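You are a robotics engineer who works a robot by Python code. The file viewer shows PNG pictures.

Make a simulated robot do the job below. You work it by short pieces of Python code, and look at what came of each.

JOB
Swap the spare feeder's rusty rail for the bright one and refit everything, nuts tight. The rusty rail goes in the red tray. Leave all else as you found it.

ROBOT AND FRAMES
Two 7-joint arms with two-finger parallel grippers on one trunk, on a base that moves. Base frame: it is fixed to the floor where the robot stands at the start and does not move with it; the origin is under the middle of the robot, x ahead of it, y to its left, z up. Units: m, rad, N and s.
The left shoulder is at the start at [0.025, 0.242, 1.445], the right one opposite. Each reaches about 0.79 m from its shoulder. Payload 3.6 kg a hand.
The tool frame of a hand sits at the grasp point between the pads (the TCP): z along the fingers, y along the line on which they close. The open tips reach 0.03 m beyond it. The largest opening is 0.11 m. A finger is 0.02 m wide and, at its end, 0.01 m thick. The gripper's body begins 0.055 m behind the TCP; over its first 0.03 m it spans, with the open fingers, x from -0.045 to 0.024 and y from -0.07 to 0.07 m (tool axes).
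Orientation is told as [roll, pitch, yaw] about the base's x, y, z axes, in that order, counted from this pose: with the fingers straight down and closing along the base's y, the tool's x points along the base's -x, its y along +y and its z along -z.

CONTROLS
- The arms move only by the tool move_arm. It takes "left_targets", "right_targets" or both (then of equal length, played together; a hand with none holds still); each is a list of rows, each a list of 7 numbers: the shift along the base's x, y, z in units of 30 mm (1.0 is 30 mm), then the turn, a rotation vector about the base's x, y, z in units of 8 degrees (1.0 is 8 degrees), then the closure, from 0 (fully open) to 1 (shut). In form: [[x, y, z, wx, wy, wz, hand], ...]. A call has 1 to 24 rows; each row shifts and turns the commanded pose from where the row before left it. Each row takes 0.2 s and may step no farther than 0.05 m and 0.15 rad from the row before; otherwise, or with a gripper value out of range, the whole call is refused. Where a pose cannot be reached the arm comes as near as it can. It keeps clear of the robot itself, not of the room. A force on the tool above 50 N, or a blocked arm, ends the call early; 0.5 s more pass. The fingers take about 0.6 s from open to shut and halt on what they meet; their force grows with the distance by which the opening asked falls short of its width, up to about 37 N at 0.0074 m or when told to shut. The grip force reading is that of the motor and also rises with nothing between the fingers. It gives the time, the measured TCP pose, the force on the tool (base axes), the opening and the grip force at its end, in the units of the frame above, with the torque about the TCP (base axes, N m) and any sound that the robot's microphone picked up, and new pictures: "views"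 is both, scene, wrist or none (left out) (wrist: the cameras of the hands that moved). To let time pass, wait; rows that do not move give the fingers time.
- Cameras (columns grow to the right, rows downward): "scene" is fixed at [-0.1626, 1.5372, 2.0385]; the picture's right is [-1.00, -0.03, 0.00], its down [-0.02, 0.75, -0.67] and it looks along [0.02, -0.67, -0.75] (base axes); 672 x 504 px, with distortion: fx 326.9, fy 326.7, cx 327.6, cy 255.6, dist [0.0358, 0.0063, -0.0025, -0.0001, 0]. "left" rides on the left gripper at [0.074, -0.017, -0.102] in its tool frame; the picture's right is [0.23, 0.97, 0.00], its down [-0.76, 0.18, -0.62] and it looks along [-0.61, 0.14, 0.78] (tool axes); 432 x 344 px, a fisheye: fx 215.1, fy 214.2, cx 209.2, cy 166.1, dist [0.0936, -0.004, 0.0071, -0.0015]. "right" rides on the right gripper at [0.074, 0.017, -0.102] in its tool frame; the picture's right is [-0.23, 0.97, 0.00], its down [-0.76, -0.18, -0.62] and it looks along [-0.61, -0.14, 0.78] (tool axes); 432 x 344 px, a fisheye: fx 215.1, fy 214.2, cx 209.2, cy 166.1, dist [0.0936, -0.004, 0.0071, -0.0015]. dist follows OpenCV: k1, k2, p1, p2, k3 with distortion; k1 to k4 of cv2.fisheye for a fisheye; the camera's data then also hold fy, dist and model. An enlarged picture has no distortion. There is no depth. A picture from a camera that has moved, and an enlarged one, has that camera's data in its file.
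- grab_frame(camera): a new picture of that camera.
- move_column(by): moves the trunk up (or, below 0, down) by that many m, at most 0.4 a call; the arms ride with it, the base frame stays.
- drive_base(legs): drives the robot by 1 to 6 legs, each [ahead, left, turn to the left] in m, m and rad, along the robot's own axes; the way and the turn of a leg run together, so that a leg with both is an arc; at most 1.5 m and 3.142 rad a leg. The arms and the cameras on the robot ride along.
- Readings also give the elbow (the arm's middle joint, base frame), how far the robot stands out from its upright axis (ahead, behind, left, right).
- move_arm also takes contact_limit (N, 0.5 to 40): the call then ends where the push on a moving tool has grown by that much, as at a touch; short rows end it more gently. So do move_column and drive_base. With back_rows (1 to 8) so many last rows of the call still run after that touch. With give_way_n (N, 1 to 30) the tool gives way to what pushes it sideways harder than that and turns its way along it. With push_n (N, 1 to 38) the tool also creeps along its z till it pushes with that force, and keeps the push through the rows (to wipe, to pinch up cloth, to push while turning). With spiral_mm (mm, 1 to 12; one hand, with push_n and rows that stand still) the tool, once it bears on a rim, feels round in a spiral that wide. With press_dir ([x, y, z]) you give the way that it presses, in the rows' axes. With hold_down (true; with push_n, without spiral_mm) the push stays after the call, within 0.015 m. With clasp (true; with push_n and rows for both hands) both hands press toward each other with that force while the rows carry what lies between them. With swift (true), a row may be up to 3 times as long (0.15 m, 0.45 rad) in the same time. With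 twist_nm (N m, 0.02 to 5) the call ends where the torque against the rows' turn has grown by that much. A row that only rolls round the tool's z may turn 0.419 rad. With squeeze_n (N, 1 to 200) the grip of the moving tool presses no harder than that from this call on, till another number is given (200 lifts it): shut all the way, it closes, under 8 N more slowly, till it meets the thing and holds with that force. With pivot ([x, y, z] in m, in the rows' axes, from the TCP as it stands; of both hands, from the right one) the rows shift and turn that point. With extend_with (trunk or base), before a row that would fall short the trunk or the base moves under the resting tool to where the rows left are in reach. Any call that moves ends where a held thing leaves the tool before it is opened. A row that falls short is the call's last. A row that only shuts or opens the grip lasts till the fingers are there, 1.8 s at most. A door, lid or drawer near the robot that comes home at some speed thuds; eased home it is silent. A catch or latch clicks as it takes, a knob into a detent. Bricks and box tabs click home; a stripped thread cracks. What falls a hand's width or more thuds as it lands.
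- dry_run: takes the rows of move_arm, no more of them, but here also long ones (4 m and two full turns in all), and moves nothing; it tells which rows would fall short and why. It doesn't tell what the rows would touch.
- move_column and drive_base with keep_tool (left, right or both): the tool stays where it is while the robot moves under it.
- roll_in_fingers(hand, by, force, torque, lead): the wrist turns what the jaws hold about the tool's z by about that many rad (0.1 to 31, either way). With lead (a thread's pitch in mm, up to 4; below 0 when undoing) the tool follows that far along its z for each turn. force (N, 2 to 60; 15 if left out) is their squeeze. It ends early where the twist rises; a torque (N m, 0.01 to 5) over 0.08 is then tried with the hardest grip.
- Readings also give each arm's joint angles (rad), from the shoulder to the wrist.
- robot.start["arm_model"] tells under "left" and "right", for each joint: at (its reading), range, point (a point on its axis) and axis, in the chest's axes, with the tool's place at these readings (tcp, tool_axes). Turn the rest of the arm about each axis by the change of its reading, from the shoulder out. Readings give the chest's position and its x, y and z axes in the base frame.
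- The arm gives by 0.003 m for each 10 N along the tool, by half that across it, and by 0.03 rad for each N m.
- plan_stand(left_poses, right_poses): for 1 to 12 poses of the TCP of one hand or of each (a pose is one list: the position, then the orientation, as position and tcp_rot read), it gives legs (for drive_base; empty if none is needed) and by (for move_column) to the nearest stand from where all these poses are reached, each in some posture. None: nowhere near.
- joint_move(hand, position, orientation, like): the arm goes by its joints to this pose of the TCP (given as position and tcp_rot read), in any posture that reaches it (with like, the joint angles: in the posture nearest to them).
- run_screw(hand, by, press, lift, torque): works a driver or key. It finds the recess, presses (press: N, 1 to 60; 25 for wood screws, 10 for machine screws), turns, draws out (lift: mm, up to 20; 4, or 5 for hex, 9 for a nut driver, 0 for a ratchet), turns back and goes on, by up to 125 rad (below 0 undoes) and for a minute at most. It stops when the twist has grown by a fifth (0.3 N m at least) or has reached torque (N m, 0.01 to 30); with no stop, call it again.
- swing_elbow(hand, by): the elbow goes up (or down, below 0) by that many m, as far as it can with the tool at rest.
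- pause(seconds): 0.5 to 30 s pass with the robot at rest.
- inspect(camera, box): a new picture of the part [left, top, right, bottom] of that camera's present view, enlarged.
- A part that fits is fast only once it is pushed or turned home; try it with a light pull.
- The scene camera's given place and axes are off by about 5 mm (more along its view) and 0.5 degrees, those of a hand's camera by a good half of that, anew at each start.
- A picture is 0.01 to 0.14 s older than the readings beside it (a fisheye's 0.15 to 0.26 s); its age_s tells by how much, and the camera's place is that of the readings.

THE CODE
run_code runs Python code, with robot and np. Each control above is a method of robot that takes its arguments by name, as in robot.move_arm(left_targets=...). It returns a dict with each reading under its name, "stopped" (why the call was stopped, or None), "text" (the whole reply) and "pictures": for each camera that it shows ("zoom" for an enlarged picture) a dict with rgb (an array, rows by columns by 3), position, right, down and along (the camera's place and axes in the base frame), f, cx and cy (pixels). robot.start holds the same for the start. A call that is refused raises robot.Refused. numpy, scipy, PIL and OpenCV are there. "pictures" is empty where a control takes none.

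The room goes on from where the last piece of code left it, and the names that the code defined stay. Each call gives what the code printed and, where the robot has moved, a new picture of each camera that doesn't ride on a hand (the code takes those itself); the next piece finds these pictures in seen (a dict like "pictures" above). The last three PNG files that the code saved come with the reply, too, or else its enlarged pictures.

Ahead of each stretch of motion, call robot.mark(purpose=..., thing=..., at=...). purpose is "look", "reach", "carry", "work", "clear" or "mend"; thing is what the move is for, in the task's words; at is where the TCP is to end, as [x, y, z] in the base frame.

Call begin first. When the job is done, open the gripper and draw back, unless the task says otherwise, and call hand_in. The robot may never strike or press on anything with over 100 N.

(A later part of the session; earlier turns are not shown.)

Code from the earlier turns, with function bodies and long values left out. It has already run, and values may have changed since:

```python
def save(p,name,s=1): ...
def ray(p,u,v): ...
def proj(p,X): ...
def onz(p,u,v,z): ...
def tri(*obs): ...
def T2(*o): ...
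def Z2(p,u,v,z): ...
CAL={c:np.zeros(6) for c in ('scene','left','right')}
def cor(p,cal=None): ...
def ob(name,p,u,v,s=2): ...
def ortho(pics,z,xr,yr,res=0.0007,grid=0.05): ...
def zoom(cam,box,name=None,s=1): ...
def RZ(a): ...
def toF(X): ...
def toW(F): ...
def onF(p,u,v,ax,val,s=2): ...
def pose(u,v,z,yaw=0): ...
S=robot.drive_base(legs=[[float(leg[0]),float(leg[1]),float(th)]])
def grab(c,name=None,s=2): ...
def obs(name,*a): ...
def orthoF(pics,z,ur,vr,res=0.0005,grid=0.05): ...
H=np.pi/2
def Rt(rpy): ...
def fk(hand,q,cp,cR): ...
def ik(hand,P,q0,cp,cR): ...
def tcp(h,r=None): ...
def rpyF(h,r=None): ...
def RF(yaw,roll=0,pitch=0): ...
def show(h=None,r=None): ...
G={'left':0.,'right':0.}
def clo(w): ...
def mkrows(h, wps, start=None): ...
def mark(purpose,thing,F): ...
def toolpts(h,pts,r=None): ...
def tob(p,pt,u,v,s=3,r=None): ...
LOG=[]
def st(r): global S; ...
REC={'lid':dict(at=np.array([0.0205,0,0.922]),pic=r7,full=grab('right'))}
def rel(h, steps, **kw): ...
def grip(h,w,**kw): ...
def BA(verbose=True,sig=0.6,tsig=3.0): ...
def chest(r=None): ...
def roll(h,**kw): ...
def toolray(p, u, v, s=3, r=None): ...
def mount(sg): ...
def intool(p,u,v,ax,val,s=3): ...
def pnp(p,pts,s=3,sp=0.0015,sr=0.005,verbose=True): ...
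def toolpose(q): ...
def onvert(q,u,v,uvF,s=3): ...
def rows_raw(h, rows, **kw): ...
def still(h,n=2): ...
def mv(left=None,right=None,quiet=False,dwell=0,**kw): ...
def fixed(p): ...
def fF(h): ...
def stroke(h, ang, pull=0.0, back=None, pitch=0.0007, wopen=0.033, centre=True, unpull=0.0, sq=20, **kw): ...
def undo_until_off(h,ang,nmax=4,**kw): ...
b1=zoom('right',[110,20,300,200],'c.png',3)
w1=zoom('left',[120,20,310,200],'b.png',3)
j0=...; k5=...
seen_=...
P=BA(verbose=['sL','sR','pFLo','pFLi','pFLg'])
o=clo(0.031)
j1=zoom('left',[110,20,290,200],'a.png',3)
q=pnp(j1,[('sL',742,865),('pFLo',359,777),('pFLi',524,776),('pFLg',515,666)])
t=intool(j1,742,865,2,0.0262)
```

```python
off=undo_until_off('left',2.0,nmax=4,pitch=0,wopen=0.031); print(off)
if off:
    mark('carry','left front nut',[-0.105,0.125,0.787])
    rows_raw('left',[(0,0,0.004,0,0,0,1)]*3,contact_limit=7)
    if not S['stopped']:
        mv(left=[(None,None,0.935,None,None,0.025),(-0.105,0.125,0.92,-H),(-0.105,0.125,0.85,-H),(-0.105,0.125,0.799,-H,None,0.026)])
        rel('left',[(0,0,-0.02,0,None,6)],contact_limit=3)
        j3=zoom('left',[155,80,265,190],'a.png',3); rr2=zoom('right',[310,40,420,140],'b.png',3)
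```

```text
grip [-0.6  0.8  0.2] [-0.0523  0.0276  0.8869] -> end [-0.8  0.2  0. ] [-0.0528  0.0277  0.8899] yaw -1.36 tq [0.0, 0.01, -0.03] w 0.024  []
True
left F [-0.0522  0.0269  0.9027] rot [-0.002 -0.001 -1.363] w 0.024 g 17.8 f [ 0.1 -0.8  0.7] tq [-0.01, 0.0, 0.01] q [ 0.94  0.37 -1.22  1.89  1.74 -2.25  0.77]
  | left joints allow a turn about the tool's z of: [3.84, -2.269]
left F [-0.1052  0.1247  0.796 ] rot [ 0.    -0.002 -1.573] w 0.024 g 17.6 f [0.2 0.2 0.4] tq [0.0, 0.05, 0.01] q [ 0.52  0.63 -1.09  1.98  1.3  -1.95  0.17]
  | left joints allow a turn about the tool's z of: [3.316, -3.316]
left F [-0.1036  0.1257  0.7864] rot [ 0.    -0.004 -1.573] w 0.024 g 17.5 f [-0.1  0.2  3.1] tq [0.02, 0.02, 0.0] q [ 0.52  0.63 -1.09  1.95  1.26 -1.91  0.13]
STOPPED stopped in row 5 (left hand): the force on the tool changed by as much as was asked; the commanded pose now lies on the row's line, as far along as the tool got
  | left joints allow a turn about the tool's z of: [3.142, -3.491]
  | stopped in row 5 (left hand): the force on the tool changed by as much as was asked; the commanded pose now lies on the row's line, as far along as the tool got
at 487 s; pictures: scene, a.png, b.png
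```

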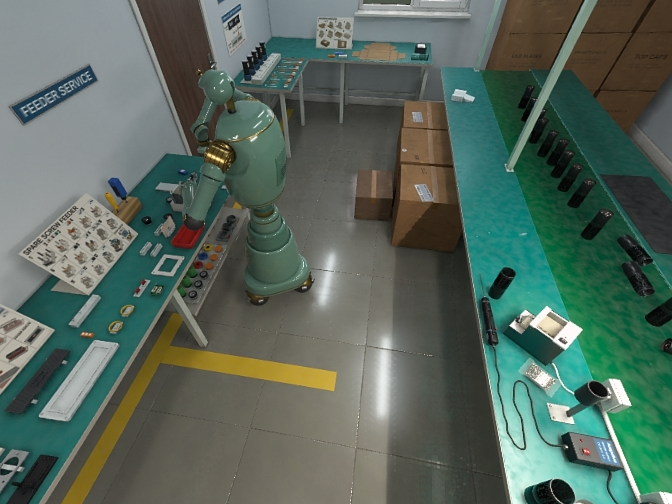

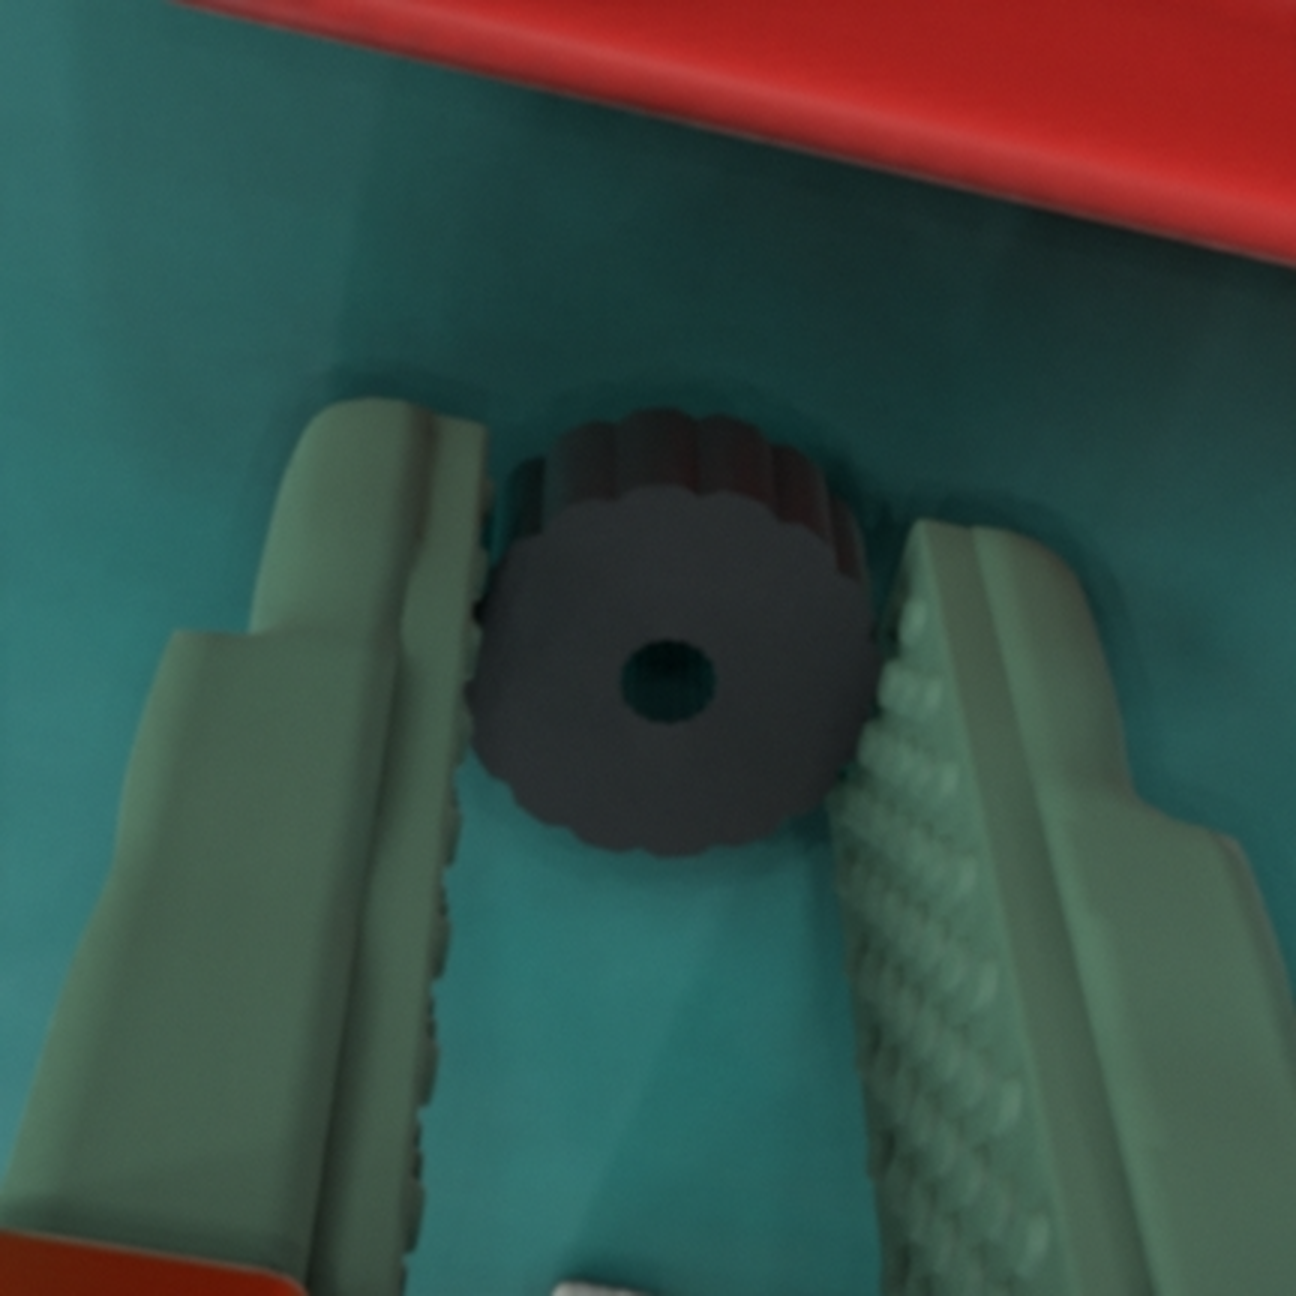

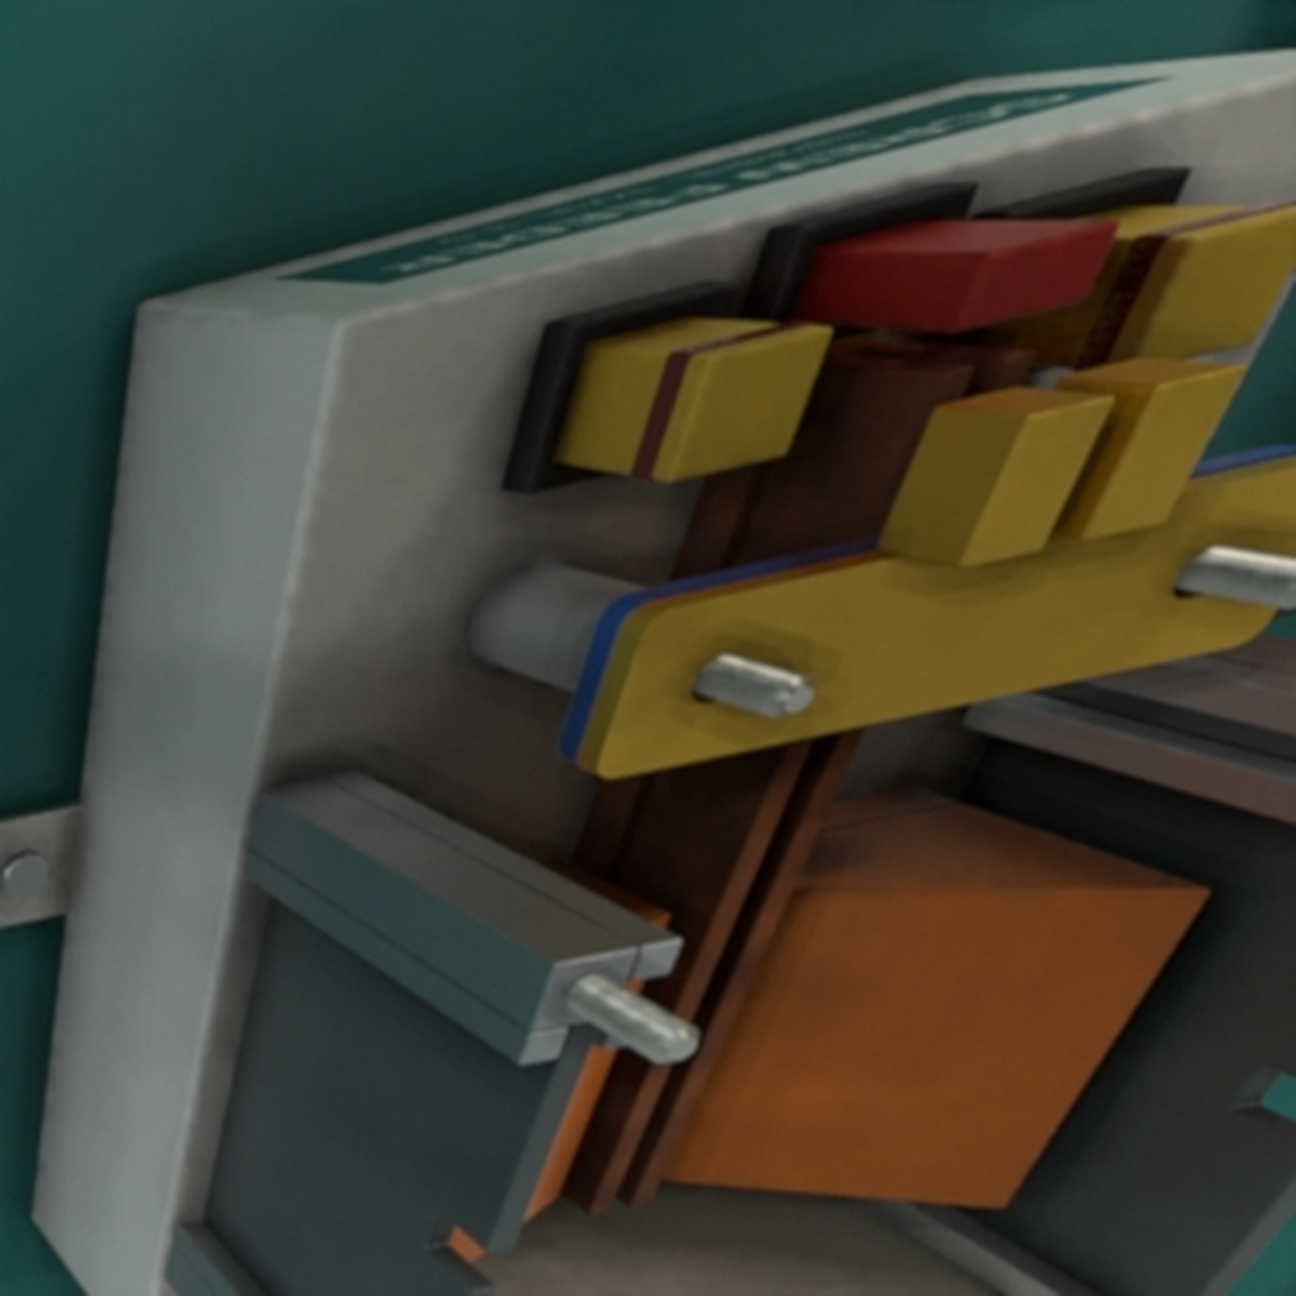

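```python
print(REC.keys()); print(G); show('left'); show('right')
print(list(P.keys()))
```

```text
dict_keys(['lid', 'nF', 'nB', 'frame', 'brush', 'wall', 'sR'])
{'left': 1.0, 'right': 0.6909090909090909}
left F [-0.1036  0.1257  0.7864] rot [ 0.    -0.004 -1.573] w 0.024 g 17.5 f [-0.1  0.2  3.1] tq [0.02, 0.02, 0.0] q [ 0.52  0.63 -1.09  1.95  1.26 -1.91  0.13]
STOPPED stopped in row 5 (left hand): the force on the tool changed by as much as was asked; the commanded pose now lies on the row's line, as far along as the tool got
  | left joints allow a turn about the tool's z of: [3.142, -3.491]
  | stopped in row 5 (left hand): the force on the tool changed by as much as was asked; the commanded pose now lies on the row's line, as far along as the tool got
right F [-0.0632 -0.2184  0.9396] rot [ 0.001 -0.006 -0.001] w 0.0337 g 0.1 f [ 0.1 -0.5  0.5] tq [0.0, -0.03, 0.01] q [ 1.84  0.74 -2.17  2.16 -2.11  1.3  -2.08]
STOPPED stopped in row 5 (left hand): the force on the tool changed by as much as was asked; the commanded pose now lies on the row's line, as far along as the tool got
  | left joints allow a turn about the tool's z of: [3.142, -3.491]
  | stopped in row 5 (left hand): the force on the tool changed by as much as was asked; the commanded pose now lies on the row's line, as far along as the tool got
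['bb', 'bb2', 'bl0', 'bl1', 'bl2', 'bl3', 'brBL', 'brBR', 'brFL', 'brFR', 'bt', 'bt2', 'btBL', 'btBR', 'cF0', 'cF1', 'fb0', 'fb1', 'frBR', 'frFL', 'knob', 'lidBL', 'lidBR', 'lidFL', 'lidFR', 'nB', 'nF', 'opBL', 'opBR', 'opFL', 'opFR', 'pFLg', 'pFLi', 'pFLo', 'pfR', 'redFR', 'sL', 'sR', 'studB', 'studF', 'tL0', 'tL1', 'tR0', 'tR1', 'tabL', 'tabR', 'tabRc', 'yBL', 'yFL', 'yFR']
at 487 s; pictures: none, as the robot has not moved
```

```python
REC['sL']=dict(park=tcp('left')[0].copy(),pic=j3)
mark('clear','left front thumb nut',(-0.06,0.21,0.94))
grip('left',0.033)
j4=zoom('left',[155,80,265,190],'j4.png',1); REC['sL']['pic2']=j4
mv(left=[(None,None,0.84,None,None,0.03),(-0.06,0.21,0.94,0.0,0.03)],dwell=1)
k0=zoom('right',[300,30,420,150],'k0.png',1)
k1=grab('left','k1.png')
```

```text
left F [-0.1047  0.126   0.7866] rot [-0.002 -0.002 -1.573] w 0.0333 g 0.1 f [ 0.9  0.5 -0.3] tq [0.02, 0.0, 0.0] q [ 0.52  0.62 -1.09  1.95  1.26 -1.91  0.13]
  | left joints allow a turn about the tool's z of: [3.142, -3.491]
left F [-0.0603  0.2098  0.9399] rot [0.004 0.005 0.004] w 0.0308 g 0.1 f [ 0.1 -0.3  0. ] tq [0.0, 0.0, 0.0] q [ 0.86  0.94 -1.    2.17  1.87 -2.13  1.81]
  | left joints allow a turn about the tool's z of: [5.061, -1.222]
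at 490 s; pictures: scene, j4.png, k0.png, k1.png
```

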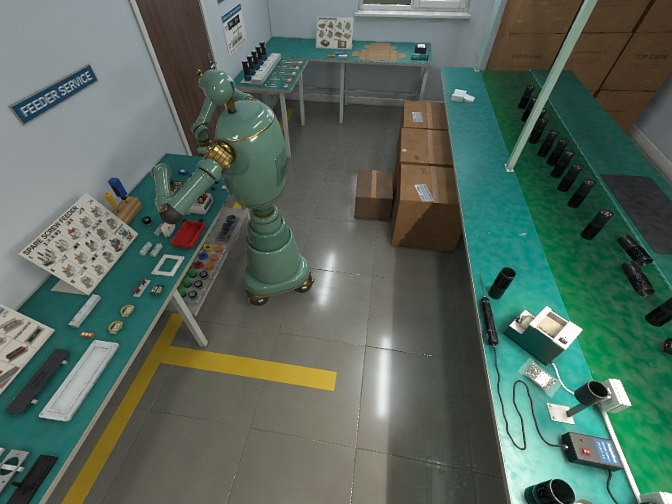

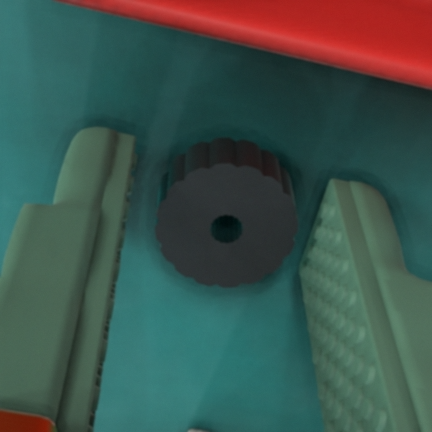

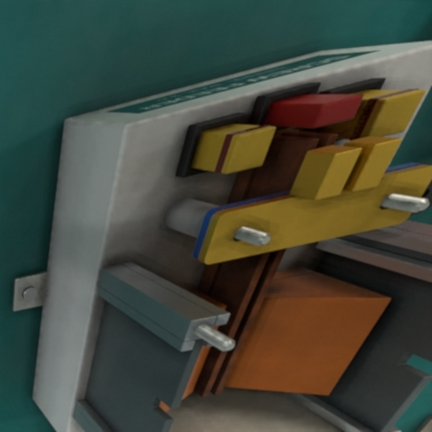

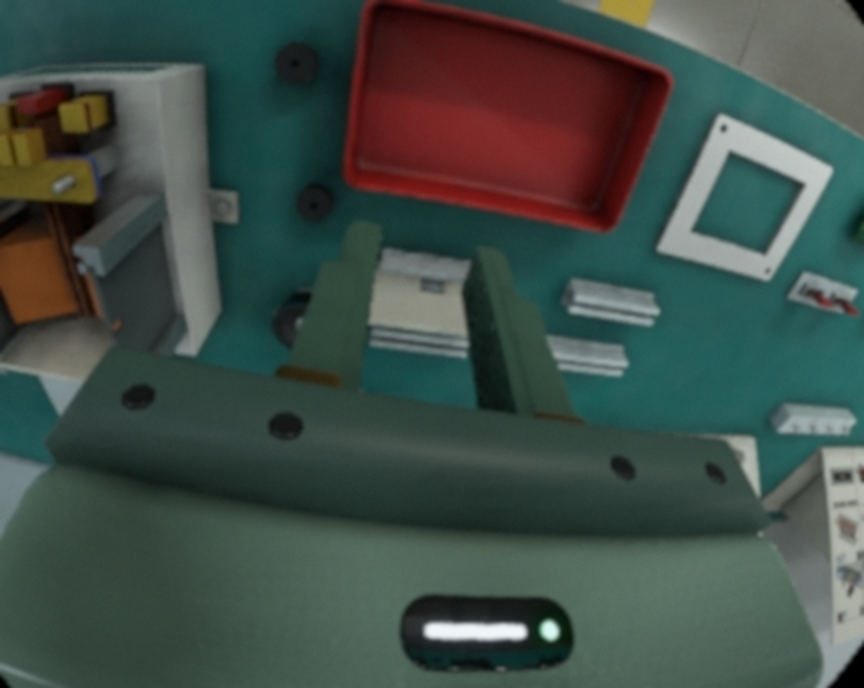

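```python
k0=zoom('right',[330,45,410,125],'k0.png',3)
k2=zoom('left',[0,35,90,125],'k2.png',3)
k3=grab('right','k3.png',3)
```

```text
at 490 s; pictures: k0.png, k2.png, k3.png
```

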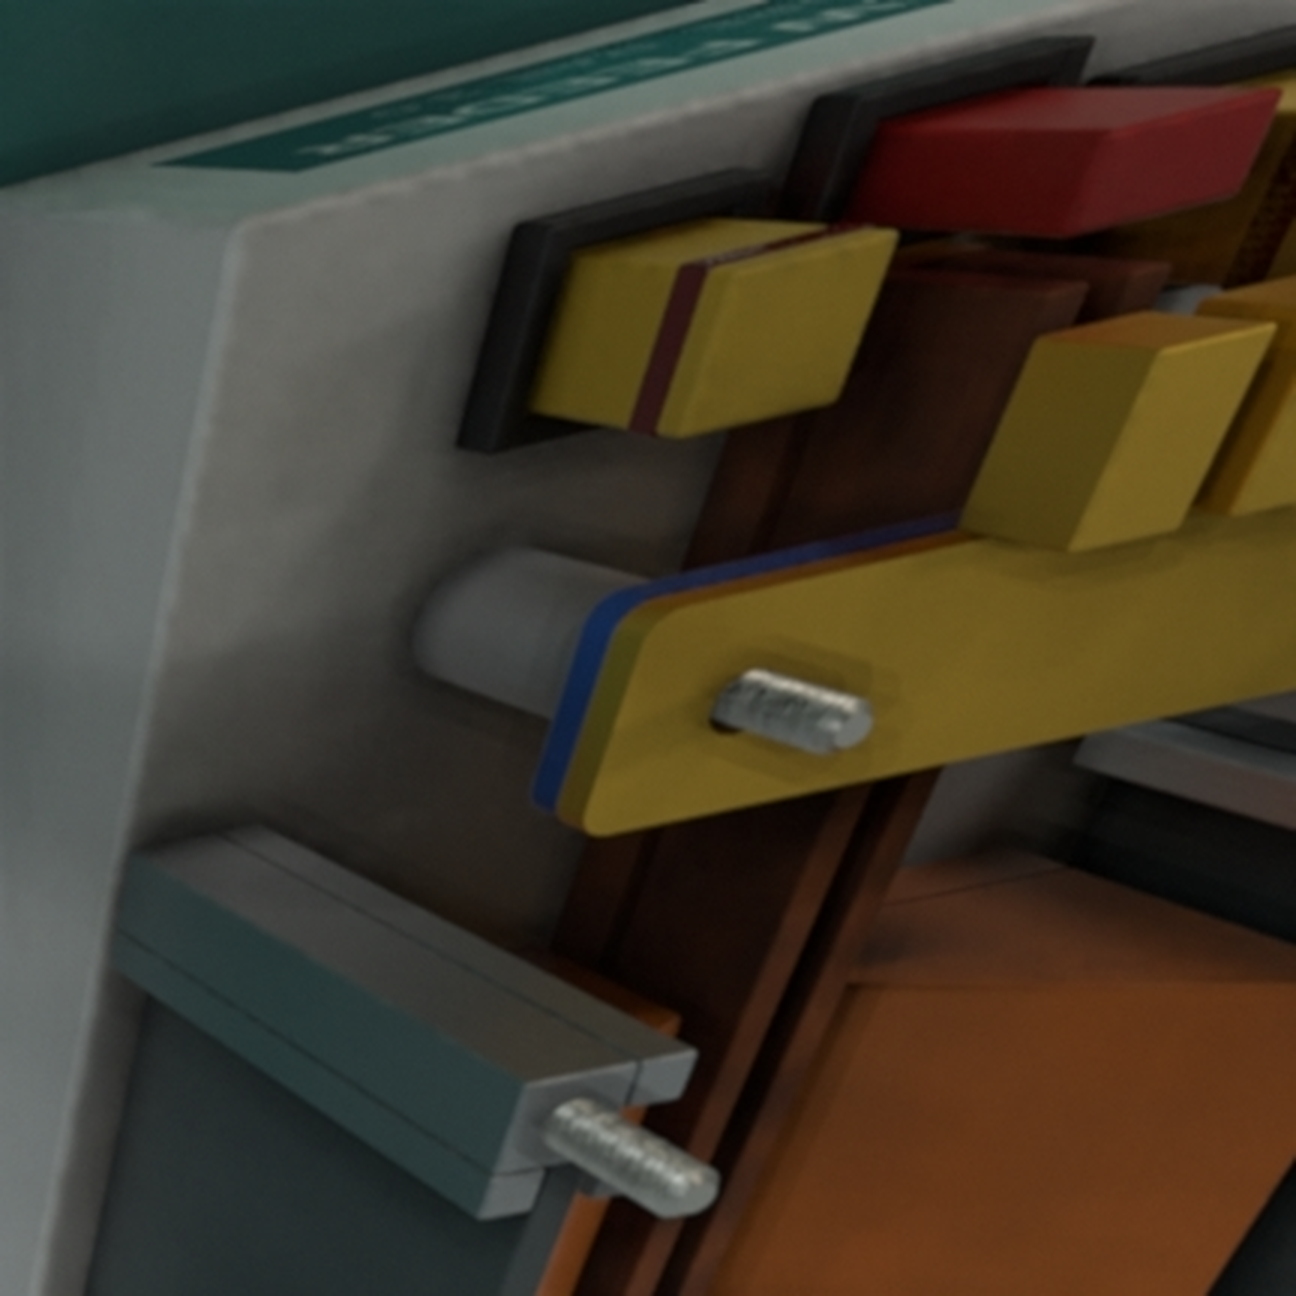

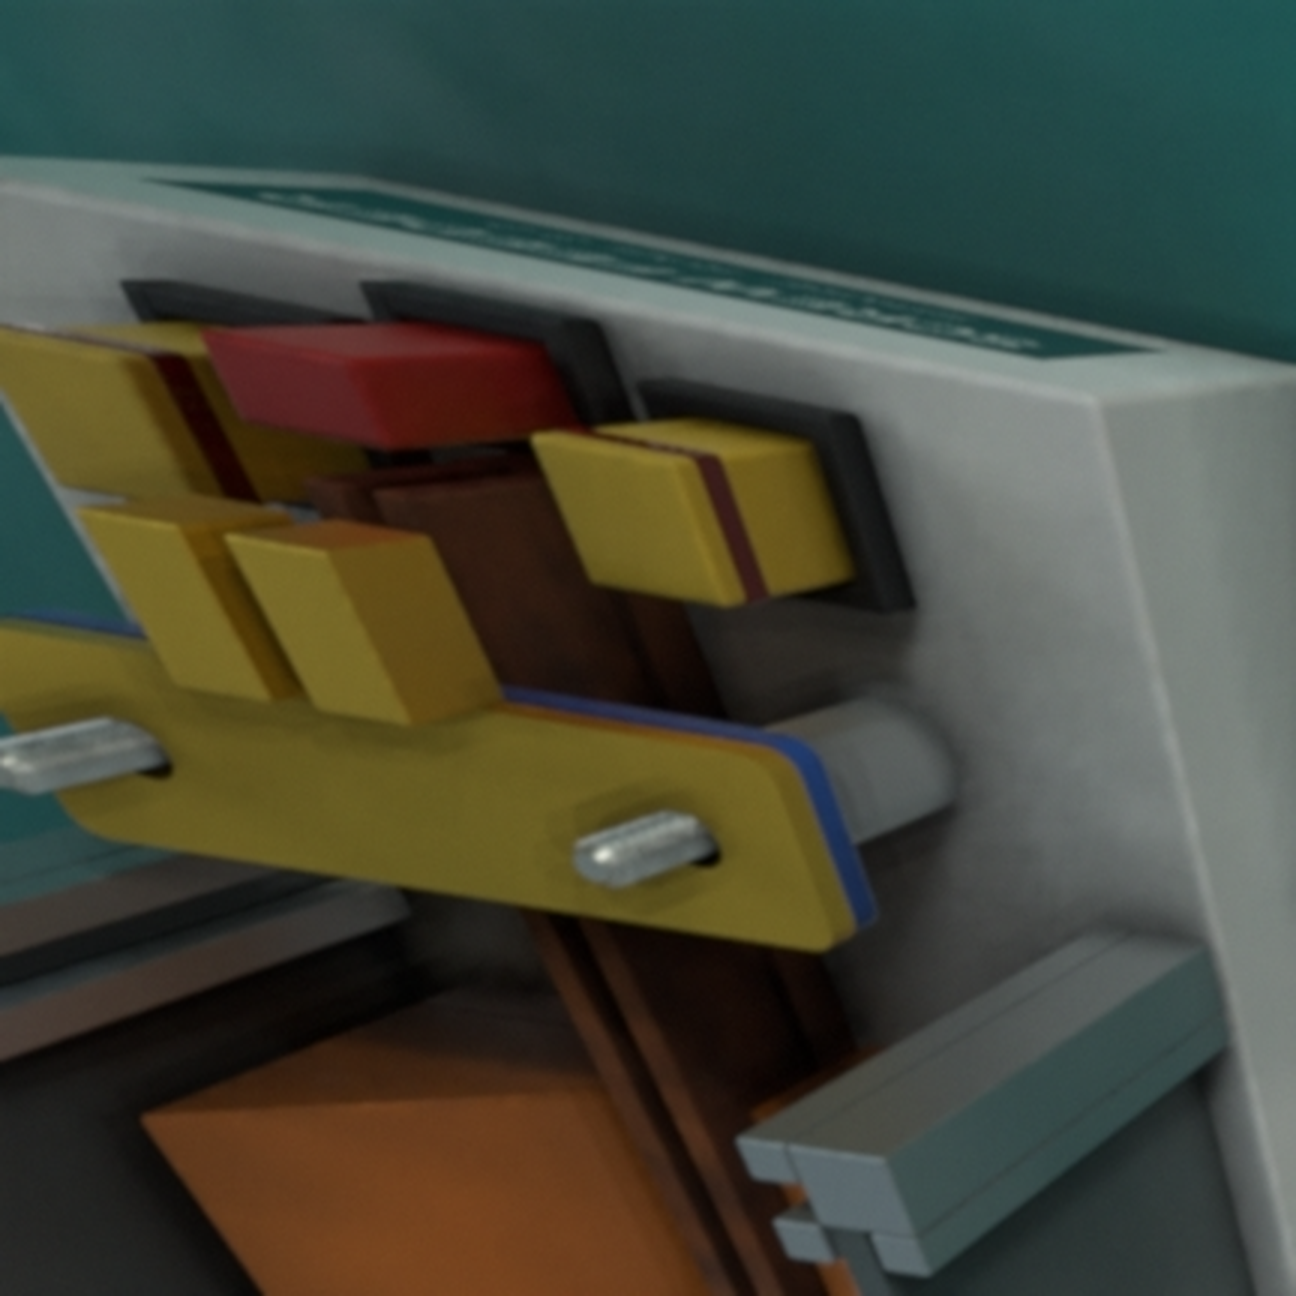

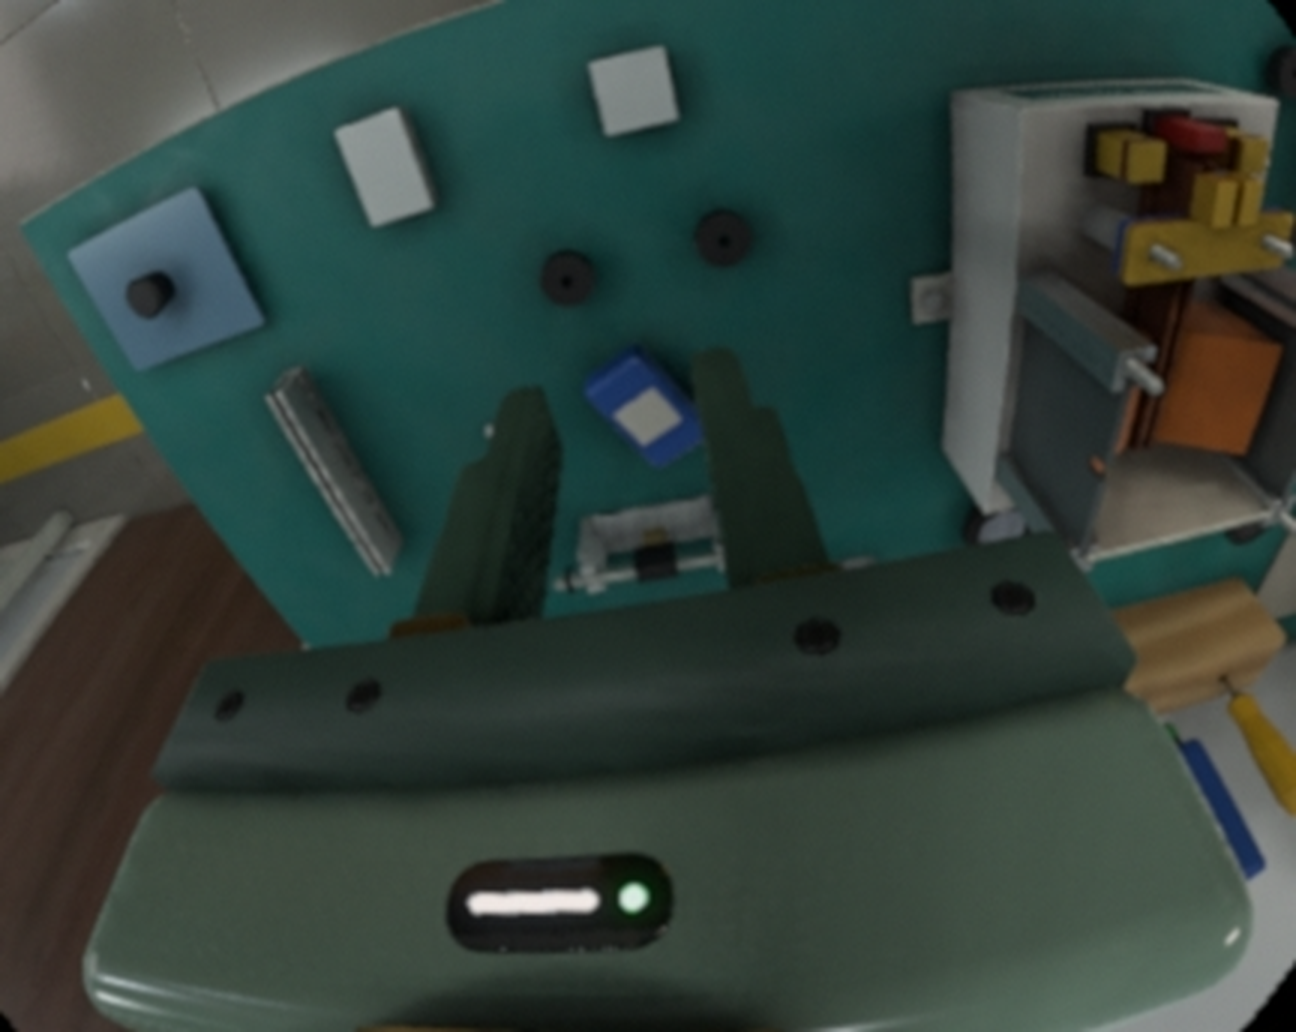

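```python
for n in ['bb','bb2','bt','bt2','btBL','btBR','pfR','pFLo','pFLi','pFLg','studF','sL','sR','redFR','yFL','yFR','yBL','tabL','tabR','tabRc']:
    F=toF(P[n]); a=proj(cor(k0),np.array([P[n]]))[0]*3+1; b=proj(cor(k2),np.array([P[n]]))[0]*3+1
    print(n,np.round(F,4),np.round(a),np.round(b))
```

```text
bb [-0.0982 -0.0636  0.7497] [-33. 211.] [333.  21.]
bb2 [-0.0984  0.0634  0.7502] [1095.  -88.] [1325.  295.]
bt [-0.0982 -0.0638  0.8087] [230. 238.] [-204.  -52.]
bt2 [-0.0983  0.0634  0.8084] [1678. -136.] [1102.  300.]
btBL [0.0969 0.063  0.8087] [ 806. 1492.] [1312. 1542.]
btBR [ 0.0982 -0.068   0.8033] [ -75. 1617.] [ 575. 1405.]
pfR [-0.0328 -0.0478  0.8104] [257. 839.] [287. 667.]
pFLo [-0.0326  0.0618  0.8797] [2103.  799.] [ 840. 1059.]
pFLi [-0.0324  0.0474  0.8799] [1903.  841.] [ 688. 1031.]
pFLg [-0.0227  0.0472  0.8799] [1817.  949.] [ 720. 1115.]
studF [-0.0287 -0.0573  0.8946] [ 684. 1203.] [-728.  874.]
sL [-0.0527  0.0277  0.8607] [1542.  599.] [549. 739.]
sR [-0.0526 -0.0281  0.8606] [845. 747.] [-80. 600.]
redFR [-0.093  -0.0071  0.8381] [1095.  150.] [165. 158.]
yFL [-0.0794  0.0108  0.8549] [1441.  292.] [283. 387.]
yFR [-0.0793 -0.011   0.855 ] [1146.  363.] [ 14. 323.]
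yBL [-0.0634  0.0107  0.8543] [1321.  502.] [370. 572.]
tabL [-0.0008  0.0756  0.7548] [878. 746.] [1450.  970.]
tabR [-0.0003 -0.0764  0.7541] [-190.  974.] [517. 768.]
tabRc [-0.0118 -0.0863  0.7516] [-255.  912.] [433. 677.]
at 490 s; pictures: none, as the robot has not moved
```

```python
q0=pnp(k0,[('sR',853,725),('studF',697,1189),('bt',237,225),('redFR',1118,128),('yFR',1160,350),('pfR',262,826)])
print(toolpose(q0),tcp('right')[0])
q2=pnp(k2,[('bt2',1098,403),('sL',597,858),('pFLi',737,1138),('pFLo',886,1160),('pFLg',775,1220),('redFR',203,330),('yFR',80,510),('yFL',330,549),('yBL',412,724)],sp=0.01,sr=0.03)
print(toolpose(q2),tcp('left')[0])
print(CAL)
print({k:k2[k] for k in k2 if k!='rgb'})
print({k:k1[k] for k in k1 if k!='rgb'})
```

```text
pnp res [2.6 0.7 1.5 2.5 2.  0.9] d [-2.9 -0.9  0.9 -0.2  0.4  0.4]
(array([-0.0628, -0.2181,  0.9393]), array([ 0.0002, -0.0067, -0.0005])) [-0.0629 -0.2183  0.9395]
pnp res [1.  3.1 1.4 0.6 0.3 2.1 2.4 0.9 2.9] d [ -2.1 -24.9  52.4   1.7  -2.   -1.5]
(array([-0.0627,  0.2079,  0.9412]), array([ 0.0157,  0.0057, -0.0539])) [-0.0603  0.2098  0.9399]
{'scene': array([ 0.0022, -0.0113, -0.003 ,  0.0039, -0.0012, -0.0034]), 'left': array([-0.0042,  0.0012,  0.0018, -0.0017,  0.0006,  0.0048]), 'right': array([-0.0006,  0.0036, -0.0026,  0.0007, -0.0007, -0.0035]), 'fix': array([0., 0., 0., 0., 0., 0.])}
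{'position': array([0.6072, 0.206 , 1.0435]), 'right': array([-0.102 ,  0.9948,  0.0035]), 'down': array([0.7803, 0.0778, 0.6205]), 'along': array([ 0.617 ,  0.0659, -0.7842]), 'f': 513.6, 'cx': 742.4, 'cy': 503.2, 'age_s': 0.198, 'cam': 'left'}
{'position': array([0.6072, 0.206 , 1.0435]), 'right': array([-0.102 ,  0.9948,  0.0035]), 'down': array([0.7803, 0.0778, 0.6205]), 'along': array([ 0.617 ,  0.0659, -0.7842]), 'f': 215.1, 'cx': 209.2, 'cy': 166.1, 'fy': 214.2, 'dist': array([ 0.0936, -0.004 ,  0.0071, -0.0015]), 'model': 'fisheye', 'age_s': 0.198, 'cam': 'left'}
at 490 s; pictures: none, as the robot has not moved
```

```python
def tri2(qa,a,qb,b,s=3):
    A=np.zeros((3,3));B=np.zeros(3)
    for q,(u,v) in ((qa,a),(qb,b)):
        o,d=ray(cor(q),(u+.5)/s-.5,(v+.5)/s-.5); d=d/np.linalg.norm(d); M=np.eye(3)-np.outer(d,d); A+=M;B+=M@o
    return np.round(toF(np.linalg.solve(A,B)),4)
print('hole R on plate: z where stud axis meets')
for z in (0.846,0.847,0.848,0.849):
    print(z,'holeR',np.round(onF(q0,735,704,2,z,3),4),'holeL',np.round(onF(q2,692,838,2,z,3),4),'endR',np.round(onF(q0,614,718,2,z,3),4),'endL',np.round(onF(q2,805,853,2,z,3),4))
for nm,pt in (('ytop',(614,718)),('yb',(586,712)),('bb',(564,702))): print('R',nm,np.round(onF(q0,*pt,1,-0.040,3),4))
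for nm,pt in (('ytop',(805,853)),('yb',(830,844)),('bb',(852,838))): print('L',nm,np.round(onF(q2,*pt,1,0.040,3),4))
print('rail front top right outer',tri2(q0,(1087,284),q2,(310,481)))
print('rail front top left outer',tri2(q0,(1168,265),q2,(398,487)))
for nm,pt in (('foot edge',(700,520)),('foot/blade',(775,510)),('foot edge2',(570,900)),('foot/blade2',(625,900))):
    print(nm,[np.round(onF(q0,*pt,2,z,3),4) for z in (0.809,0.813)])
for nm,pt in (('blade top R outer',(810,845)),('R inner',(838,845)),('L inner',(868,845)),('L outer',(905,845))):
    print(nm,[np.round(onF(q0,*pt,2,z,3),4) for z in (0.836,0.838,0.84)])
for nm,pt in (('blade top R outer',(560,975)),('R inner',(585,975)),('L inner',(612,975)),('L outer',(640,975))):
    print(nm,[np.round(onF(q2,*pt,2,z,3),4) for z in (0.836,0.838,0.84)])
q3=pnp(k3,[('sR',1174,262),('sL',1289,250),('studF',1156,385),('bt',1018,106),('bb',953,92),('bt2',1274,100)])
for pt in ((589,63),(663,47),(679,120),(606,137),(334,131),(399,108),(436,207),(373,227)):
    print(pt,np.round(onF(q3,*pt,2,0.76,3),4))
```

```text
hole R on plate: z where stud axis meets
0.846 holeR [-0.0514 -0.0276  0.846 ] holeL [-0.0516  0.0269  0.846 ] endR [-0.0527 -0.039   0.846 ] endL [-0.052   0.0391  0.846 ]
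0.847 holeR [-0.0518 -0.0285  0.847 ] holeL [-0.052   0.0277  0.847 ] endR [-0.0531 -0.0399  0.847 ] endL [-0.0524  0.0399  0.847 ]
0.848 holeR [-0.0523 -0.0294  0.848 ] holeL [-0.0524  0.0286  0.848 ] endR [-0.0536 -0.0407  0.848 ] endL [-0.0528  0.0407  0.848 ]
0.849 holeR [-0.0527 -0.0302  0.849 ] holeL [-0.0528  0.0294  0.849 ] endR [-0.054  -0.0415  0.849 ] endL [-0.0532  0.0415  0.849 ]
R ytop [-0.0532 -0.04    0.8472]
R yb [-0.0528 -0.04    0.8435]
R bb [-0.053  -0.04    0.8403]
L ytop [-0.0524  0.04    0.8472]
L yb [-0.0523  0.04    0.843 ]
L bb [-0.052   0.04    0.8393]
rail front top right outer [-0.0809 -0.0037  0.8384]
rail front top left outer [-0.0811  0.0039  0.8372]
foot edge [array([-0.0572, -0.007 ,  0.809 ]), array([-0.0586, -0.0102,  0.813 ])]
foot/blade [array([-0.0564,  0.0009,  0.809 ]), array([-0.0579, -0.0025,  0.813 ])]
foot edge2 [array([-0.0136, -0.0067,  0.809 ]), array([-0.0157, -0.01  ,  0.813 ])]
foot/blade2 [array([-0.012 ,  0.0002,  0.809 ]), array([-0.0142, -0.0032,  0.813 ])]
blade top R outer [array([-0.0288, -0.005 ,  0.836 ]), array([-0.0299, -0.0069,  0.838 ]), array([-0.0309, -0.0088,  0.84  ])]
R inner [array([-0.0281, -0.002 ,  0.836 ]), array([-0.0292, -0.0039,  0.838 ]), array([-0.0303, -0.0058,  0.84  ])]
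L inner [array([-0.0273,  0.0012,  0.836 ]), array([-0.0284, -0.0007,  0.838 ]), array([-0.0295, -0.0026,  0.84  ])]
L outer [array([-0.0264,  0.0052,  0.836 ]), array([-0.0275,  0.0033,  0.838 ]), array([-0.0286,  0.0013,  0.84  ])]
blade top R outer [array([-0.0261, -0.0055,  0.836 ]), array([-0.0271, -0.0036,  0.838 ]), array([-0.0282, -0.0016,  0.84  ])]
R inner [array([-0.0266, -0.0024,  0.836 ]), array([-0.0276, -0.0005,  0.838 ]), array([-0.0287,  0.0014,  0.84  ])]
L inner [array([-0.0272,  0.001 ,  0.836 ]), array([-0.0282,  0.0029,  0.838 ]), array([-0.0293,  0.0048,  0.84  ])]
L outer [array([-0.0278,  0.0045,  0.836 ]), array([-0.0288,  0.0064,  0.838 ]), array([-0.0299,  0.0082,  0.84  ])]
pnp res [0.6 0.4 0.5 0.7 0.9 0.4] d [-2.5  0.7  2.2  0.   1.7 -0.3]
(589, 63) [-0.1352 -0.2149  0.76  ]
(663, 47) [-0.1348 -0.1851  0.76  ]
(679, 120) [-0.1048 -0.1848  0.76  ]
(606, 137) [-0.1045 -0.2155  0.76  ]
(334, 131) [-0.1403 -0.3261  0.76  ]
(399, 108) [-0.1399 -0.2951  0.76  ]
(436, 207) [-0.0948 -0.2945  0.76  ]
(373, 227) [-0.0949 -0.3259  0.76  ]
at 490 s; pictures: none, as the robot has not moved
```

```python
k4=zoom('right',[100,5,240,145],'k4.png',3)
k5=zoom('right',[70,110,160,200],'k5.png',3)
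```

```text
at 490 s; pictures: k4.png, k5.png
```

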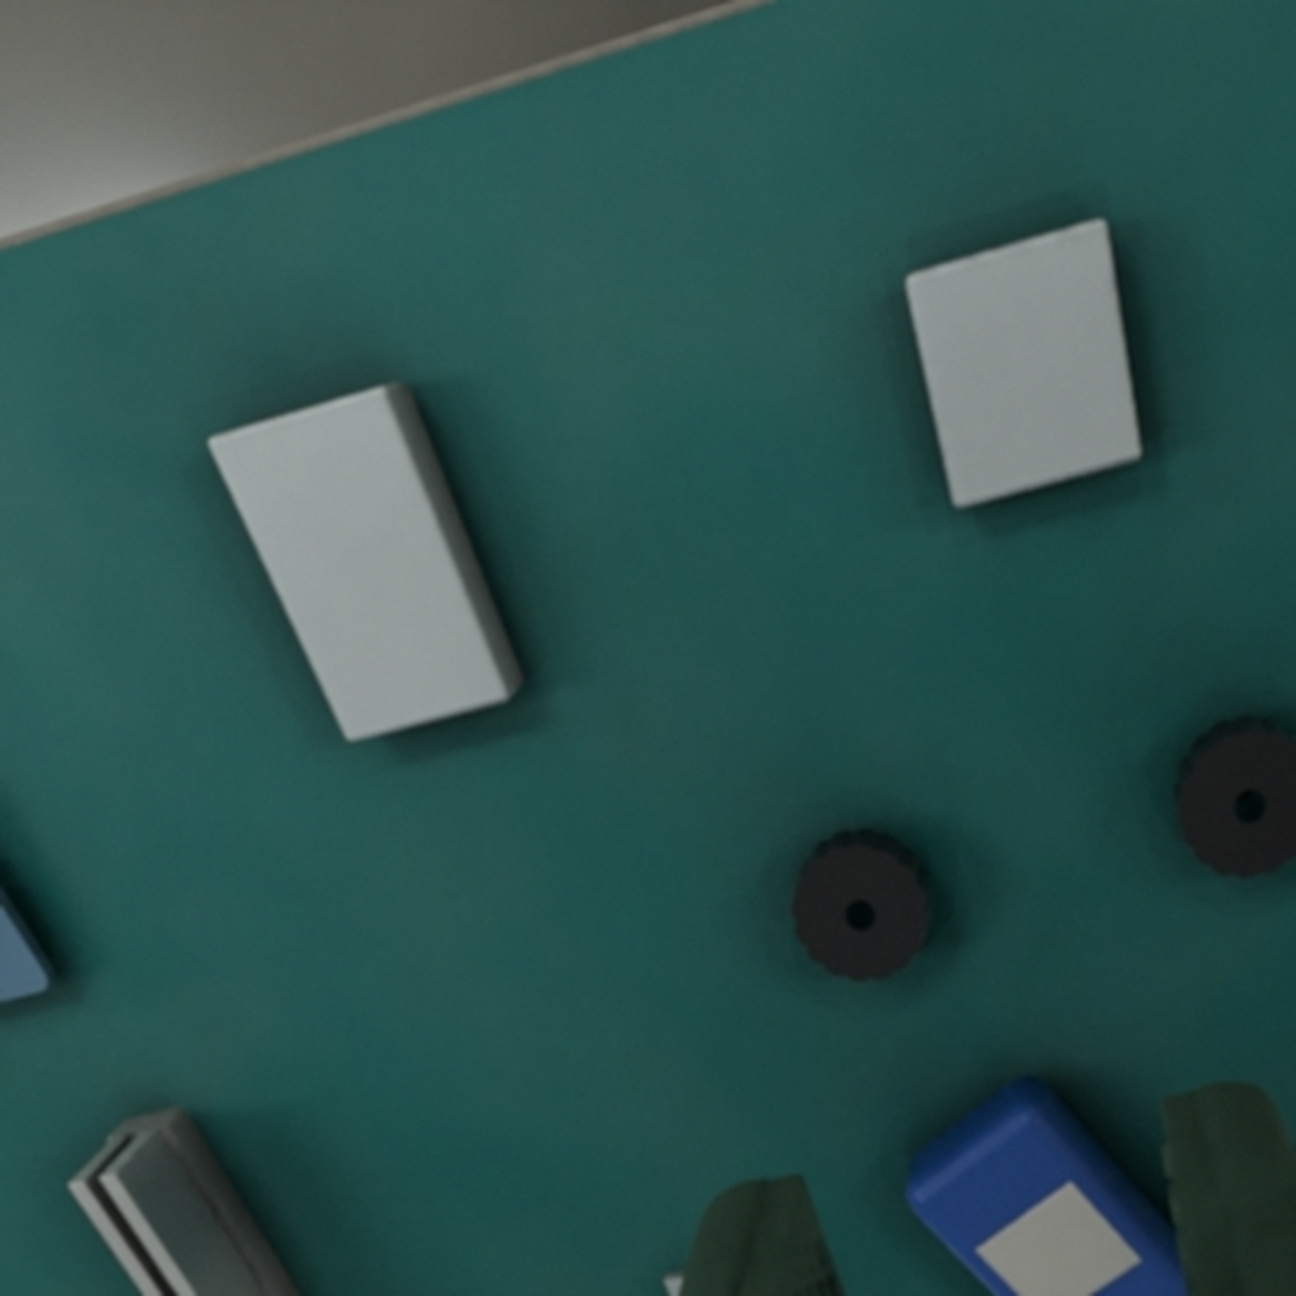

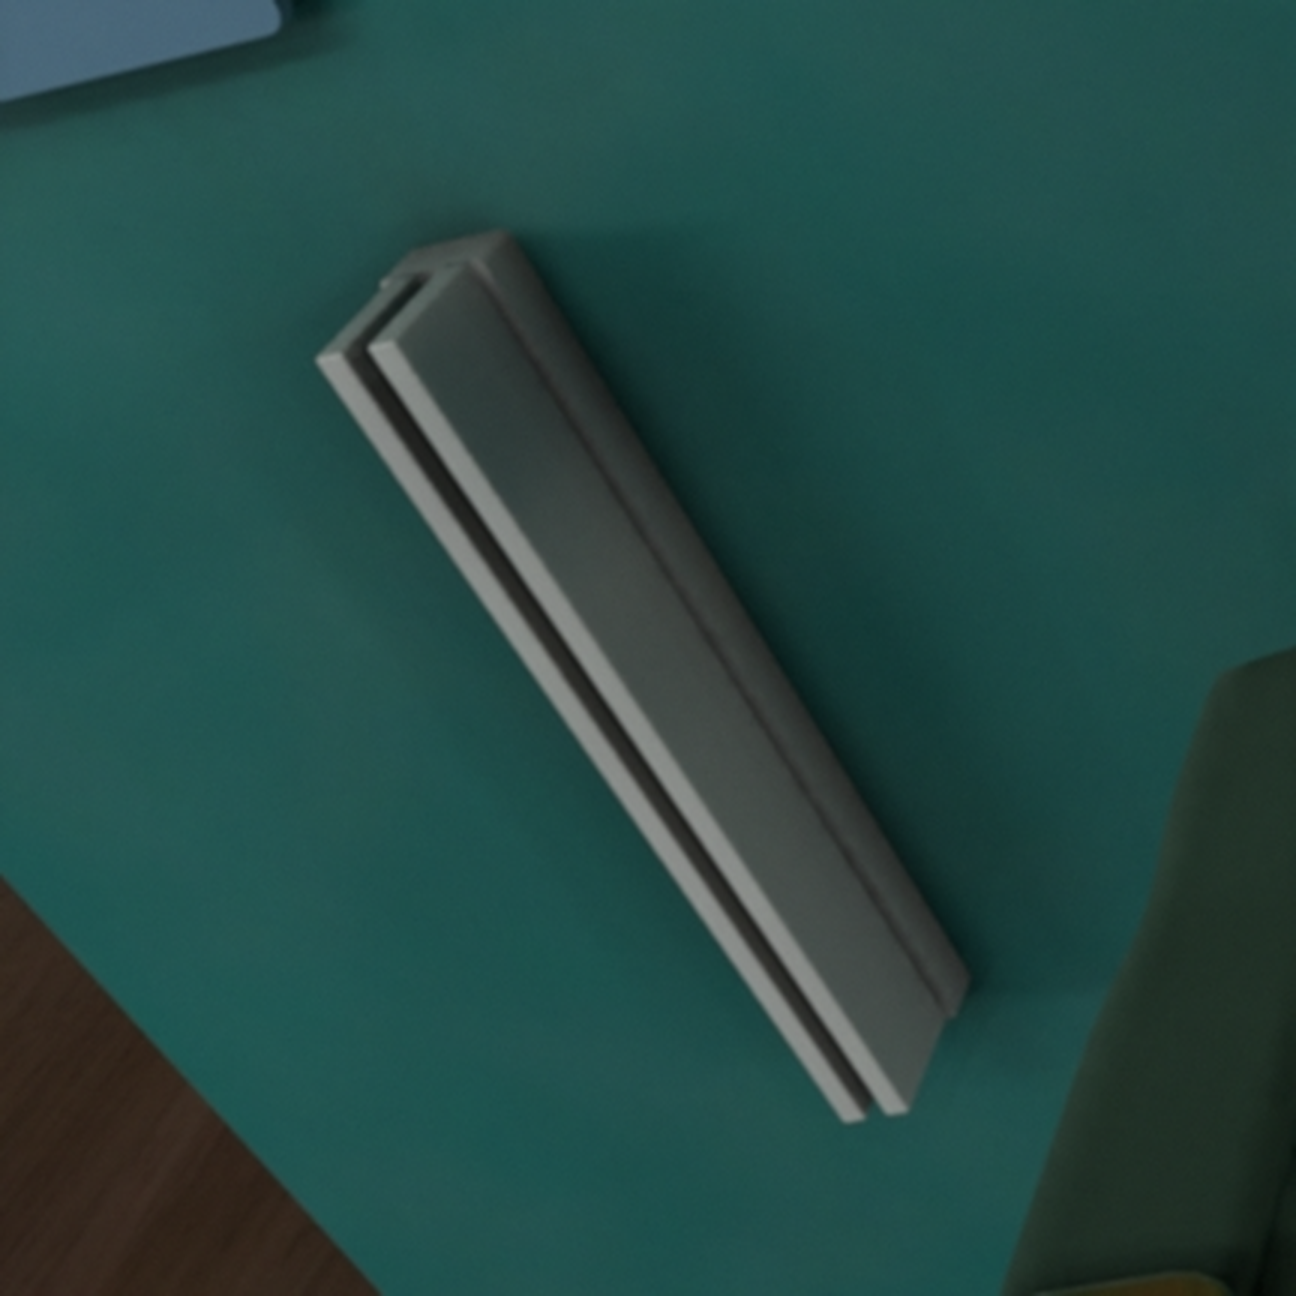

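```python
mark('reach','yellow plate and blue strip',(-0.053,0,0.8645))
mv(right=[(-0.054,-0.03,0.94,0.0,0.10,0.04),(-0.054,0.0,0.925,None,None,0.025),(-0.0535,0.0,0.885,None,None,0.02),(-0.053,0.0,0.8645,None,None,0.011)],dwell=2)
m0=zoom('right',[100,20,340,230],'m0.png',3)
```

```text
right F [-0.0537 -0.0008  0.8646] rot [-0.002 -0.001 -0.005] w 0.1 g 0.0 f [ 0.3  0.5 -0.1] tq [0.01, 0.02, -0.02] q [ 1.56  0.03 -2.05  1.6  -2.08  1.3  -1.87]
  | right joints allow a turn about the tool's z of: [5.411, -1.222]
at 493 s; pictures: scene, m0.png
```

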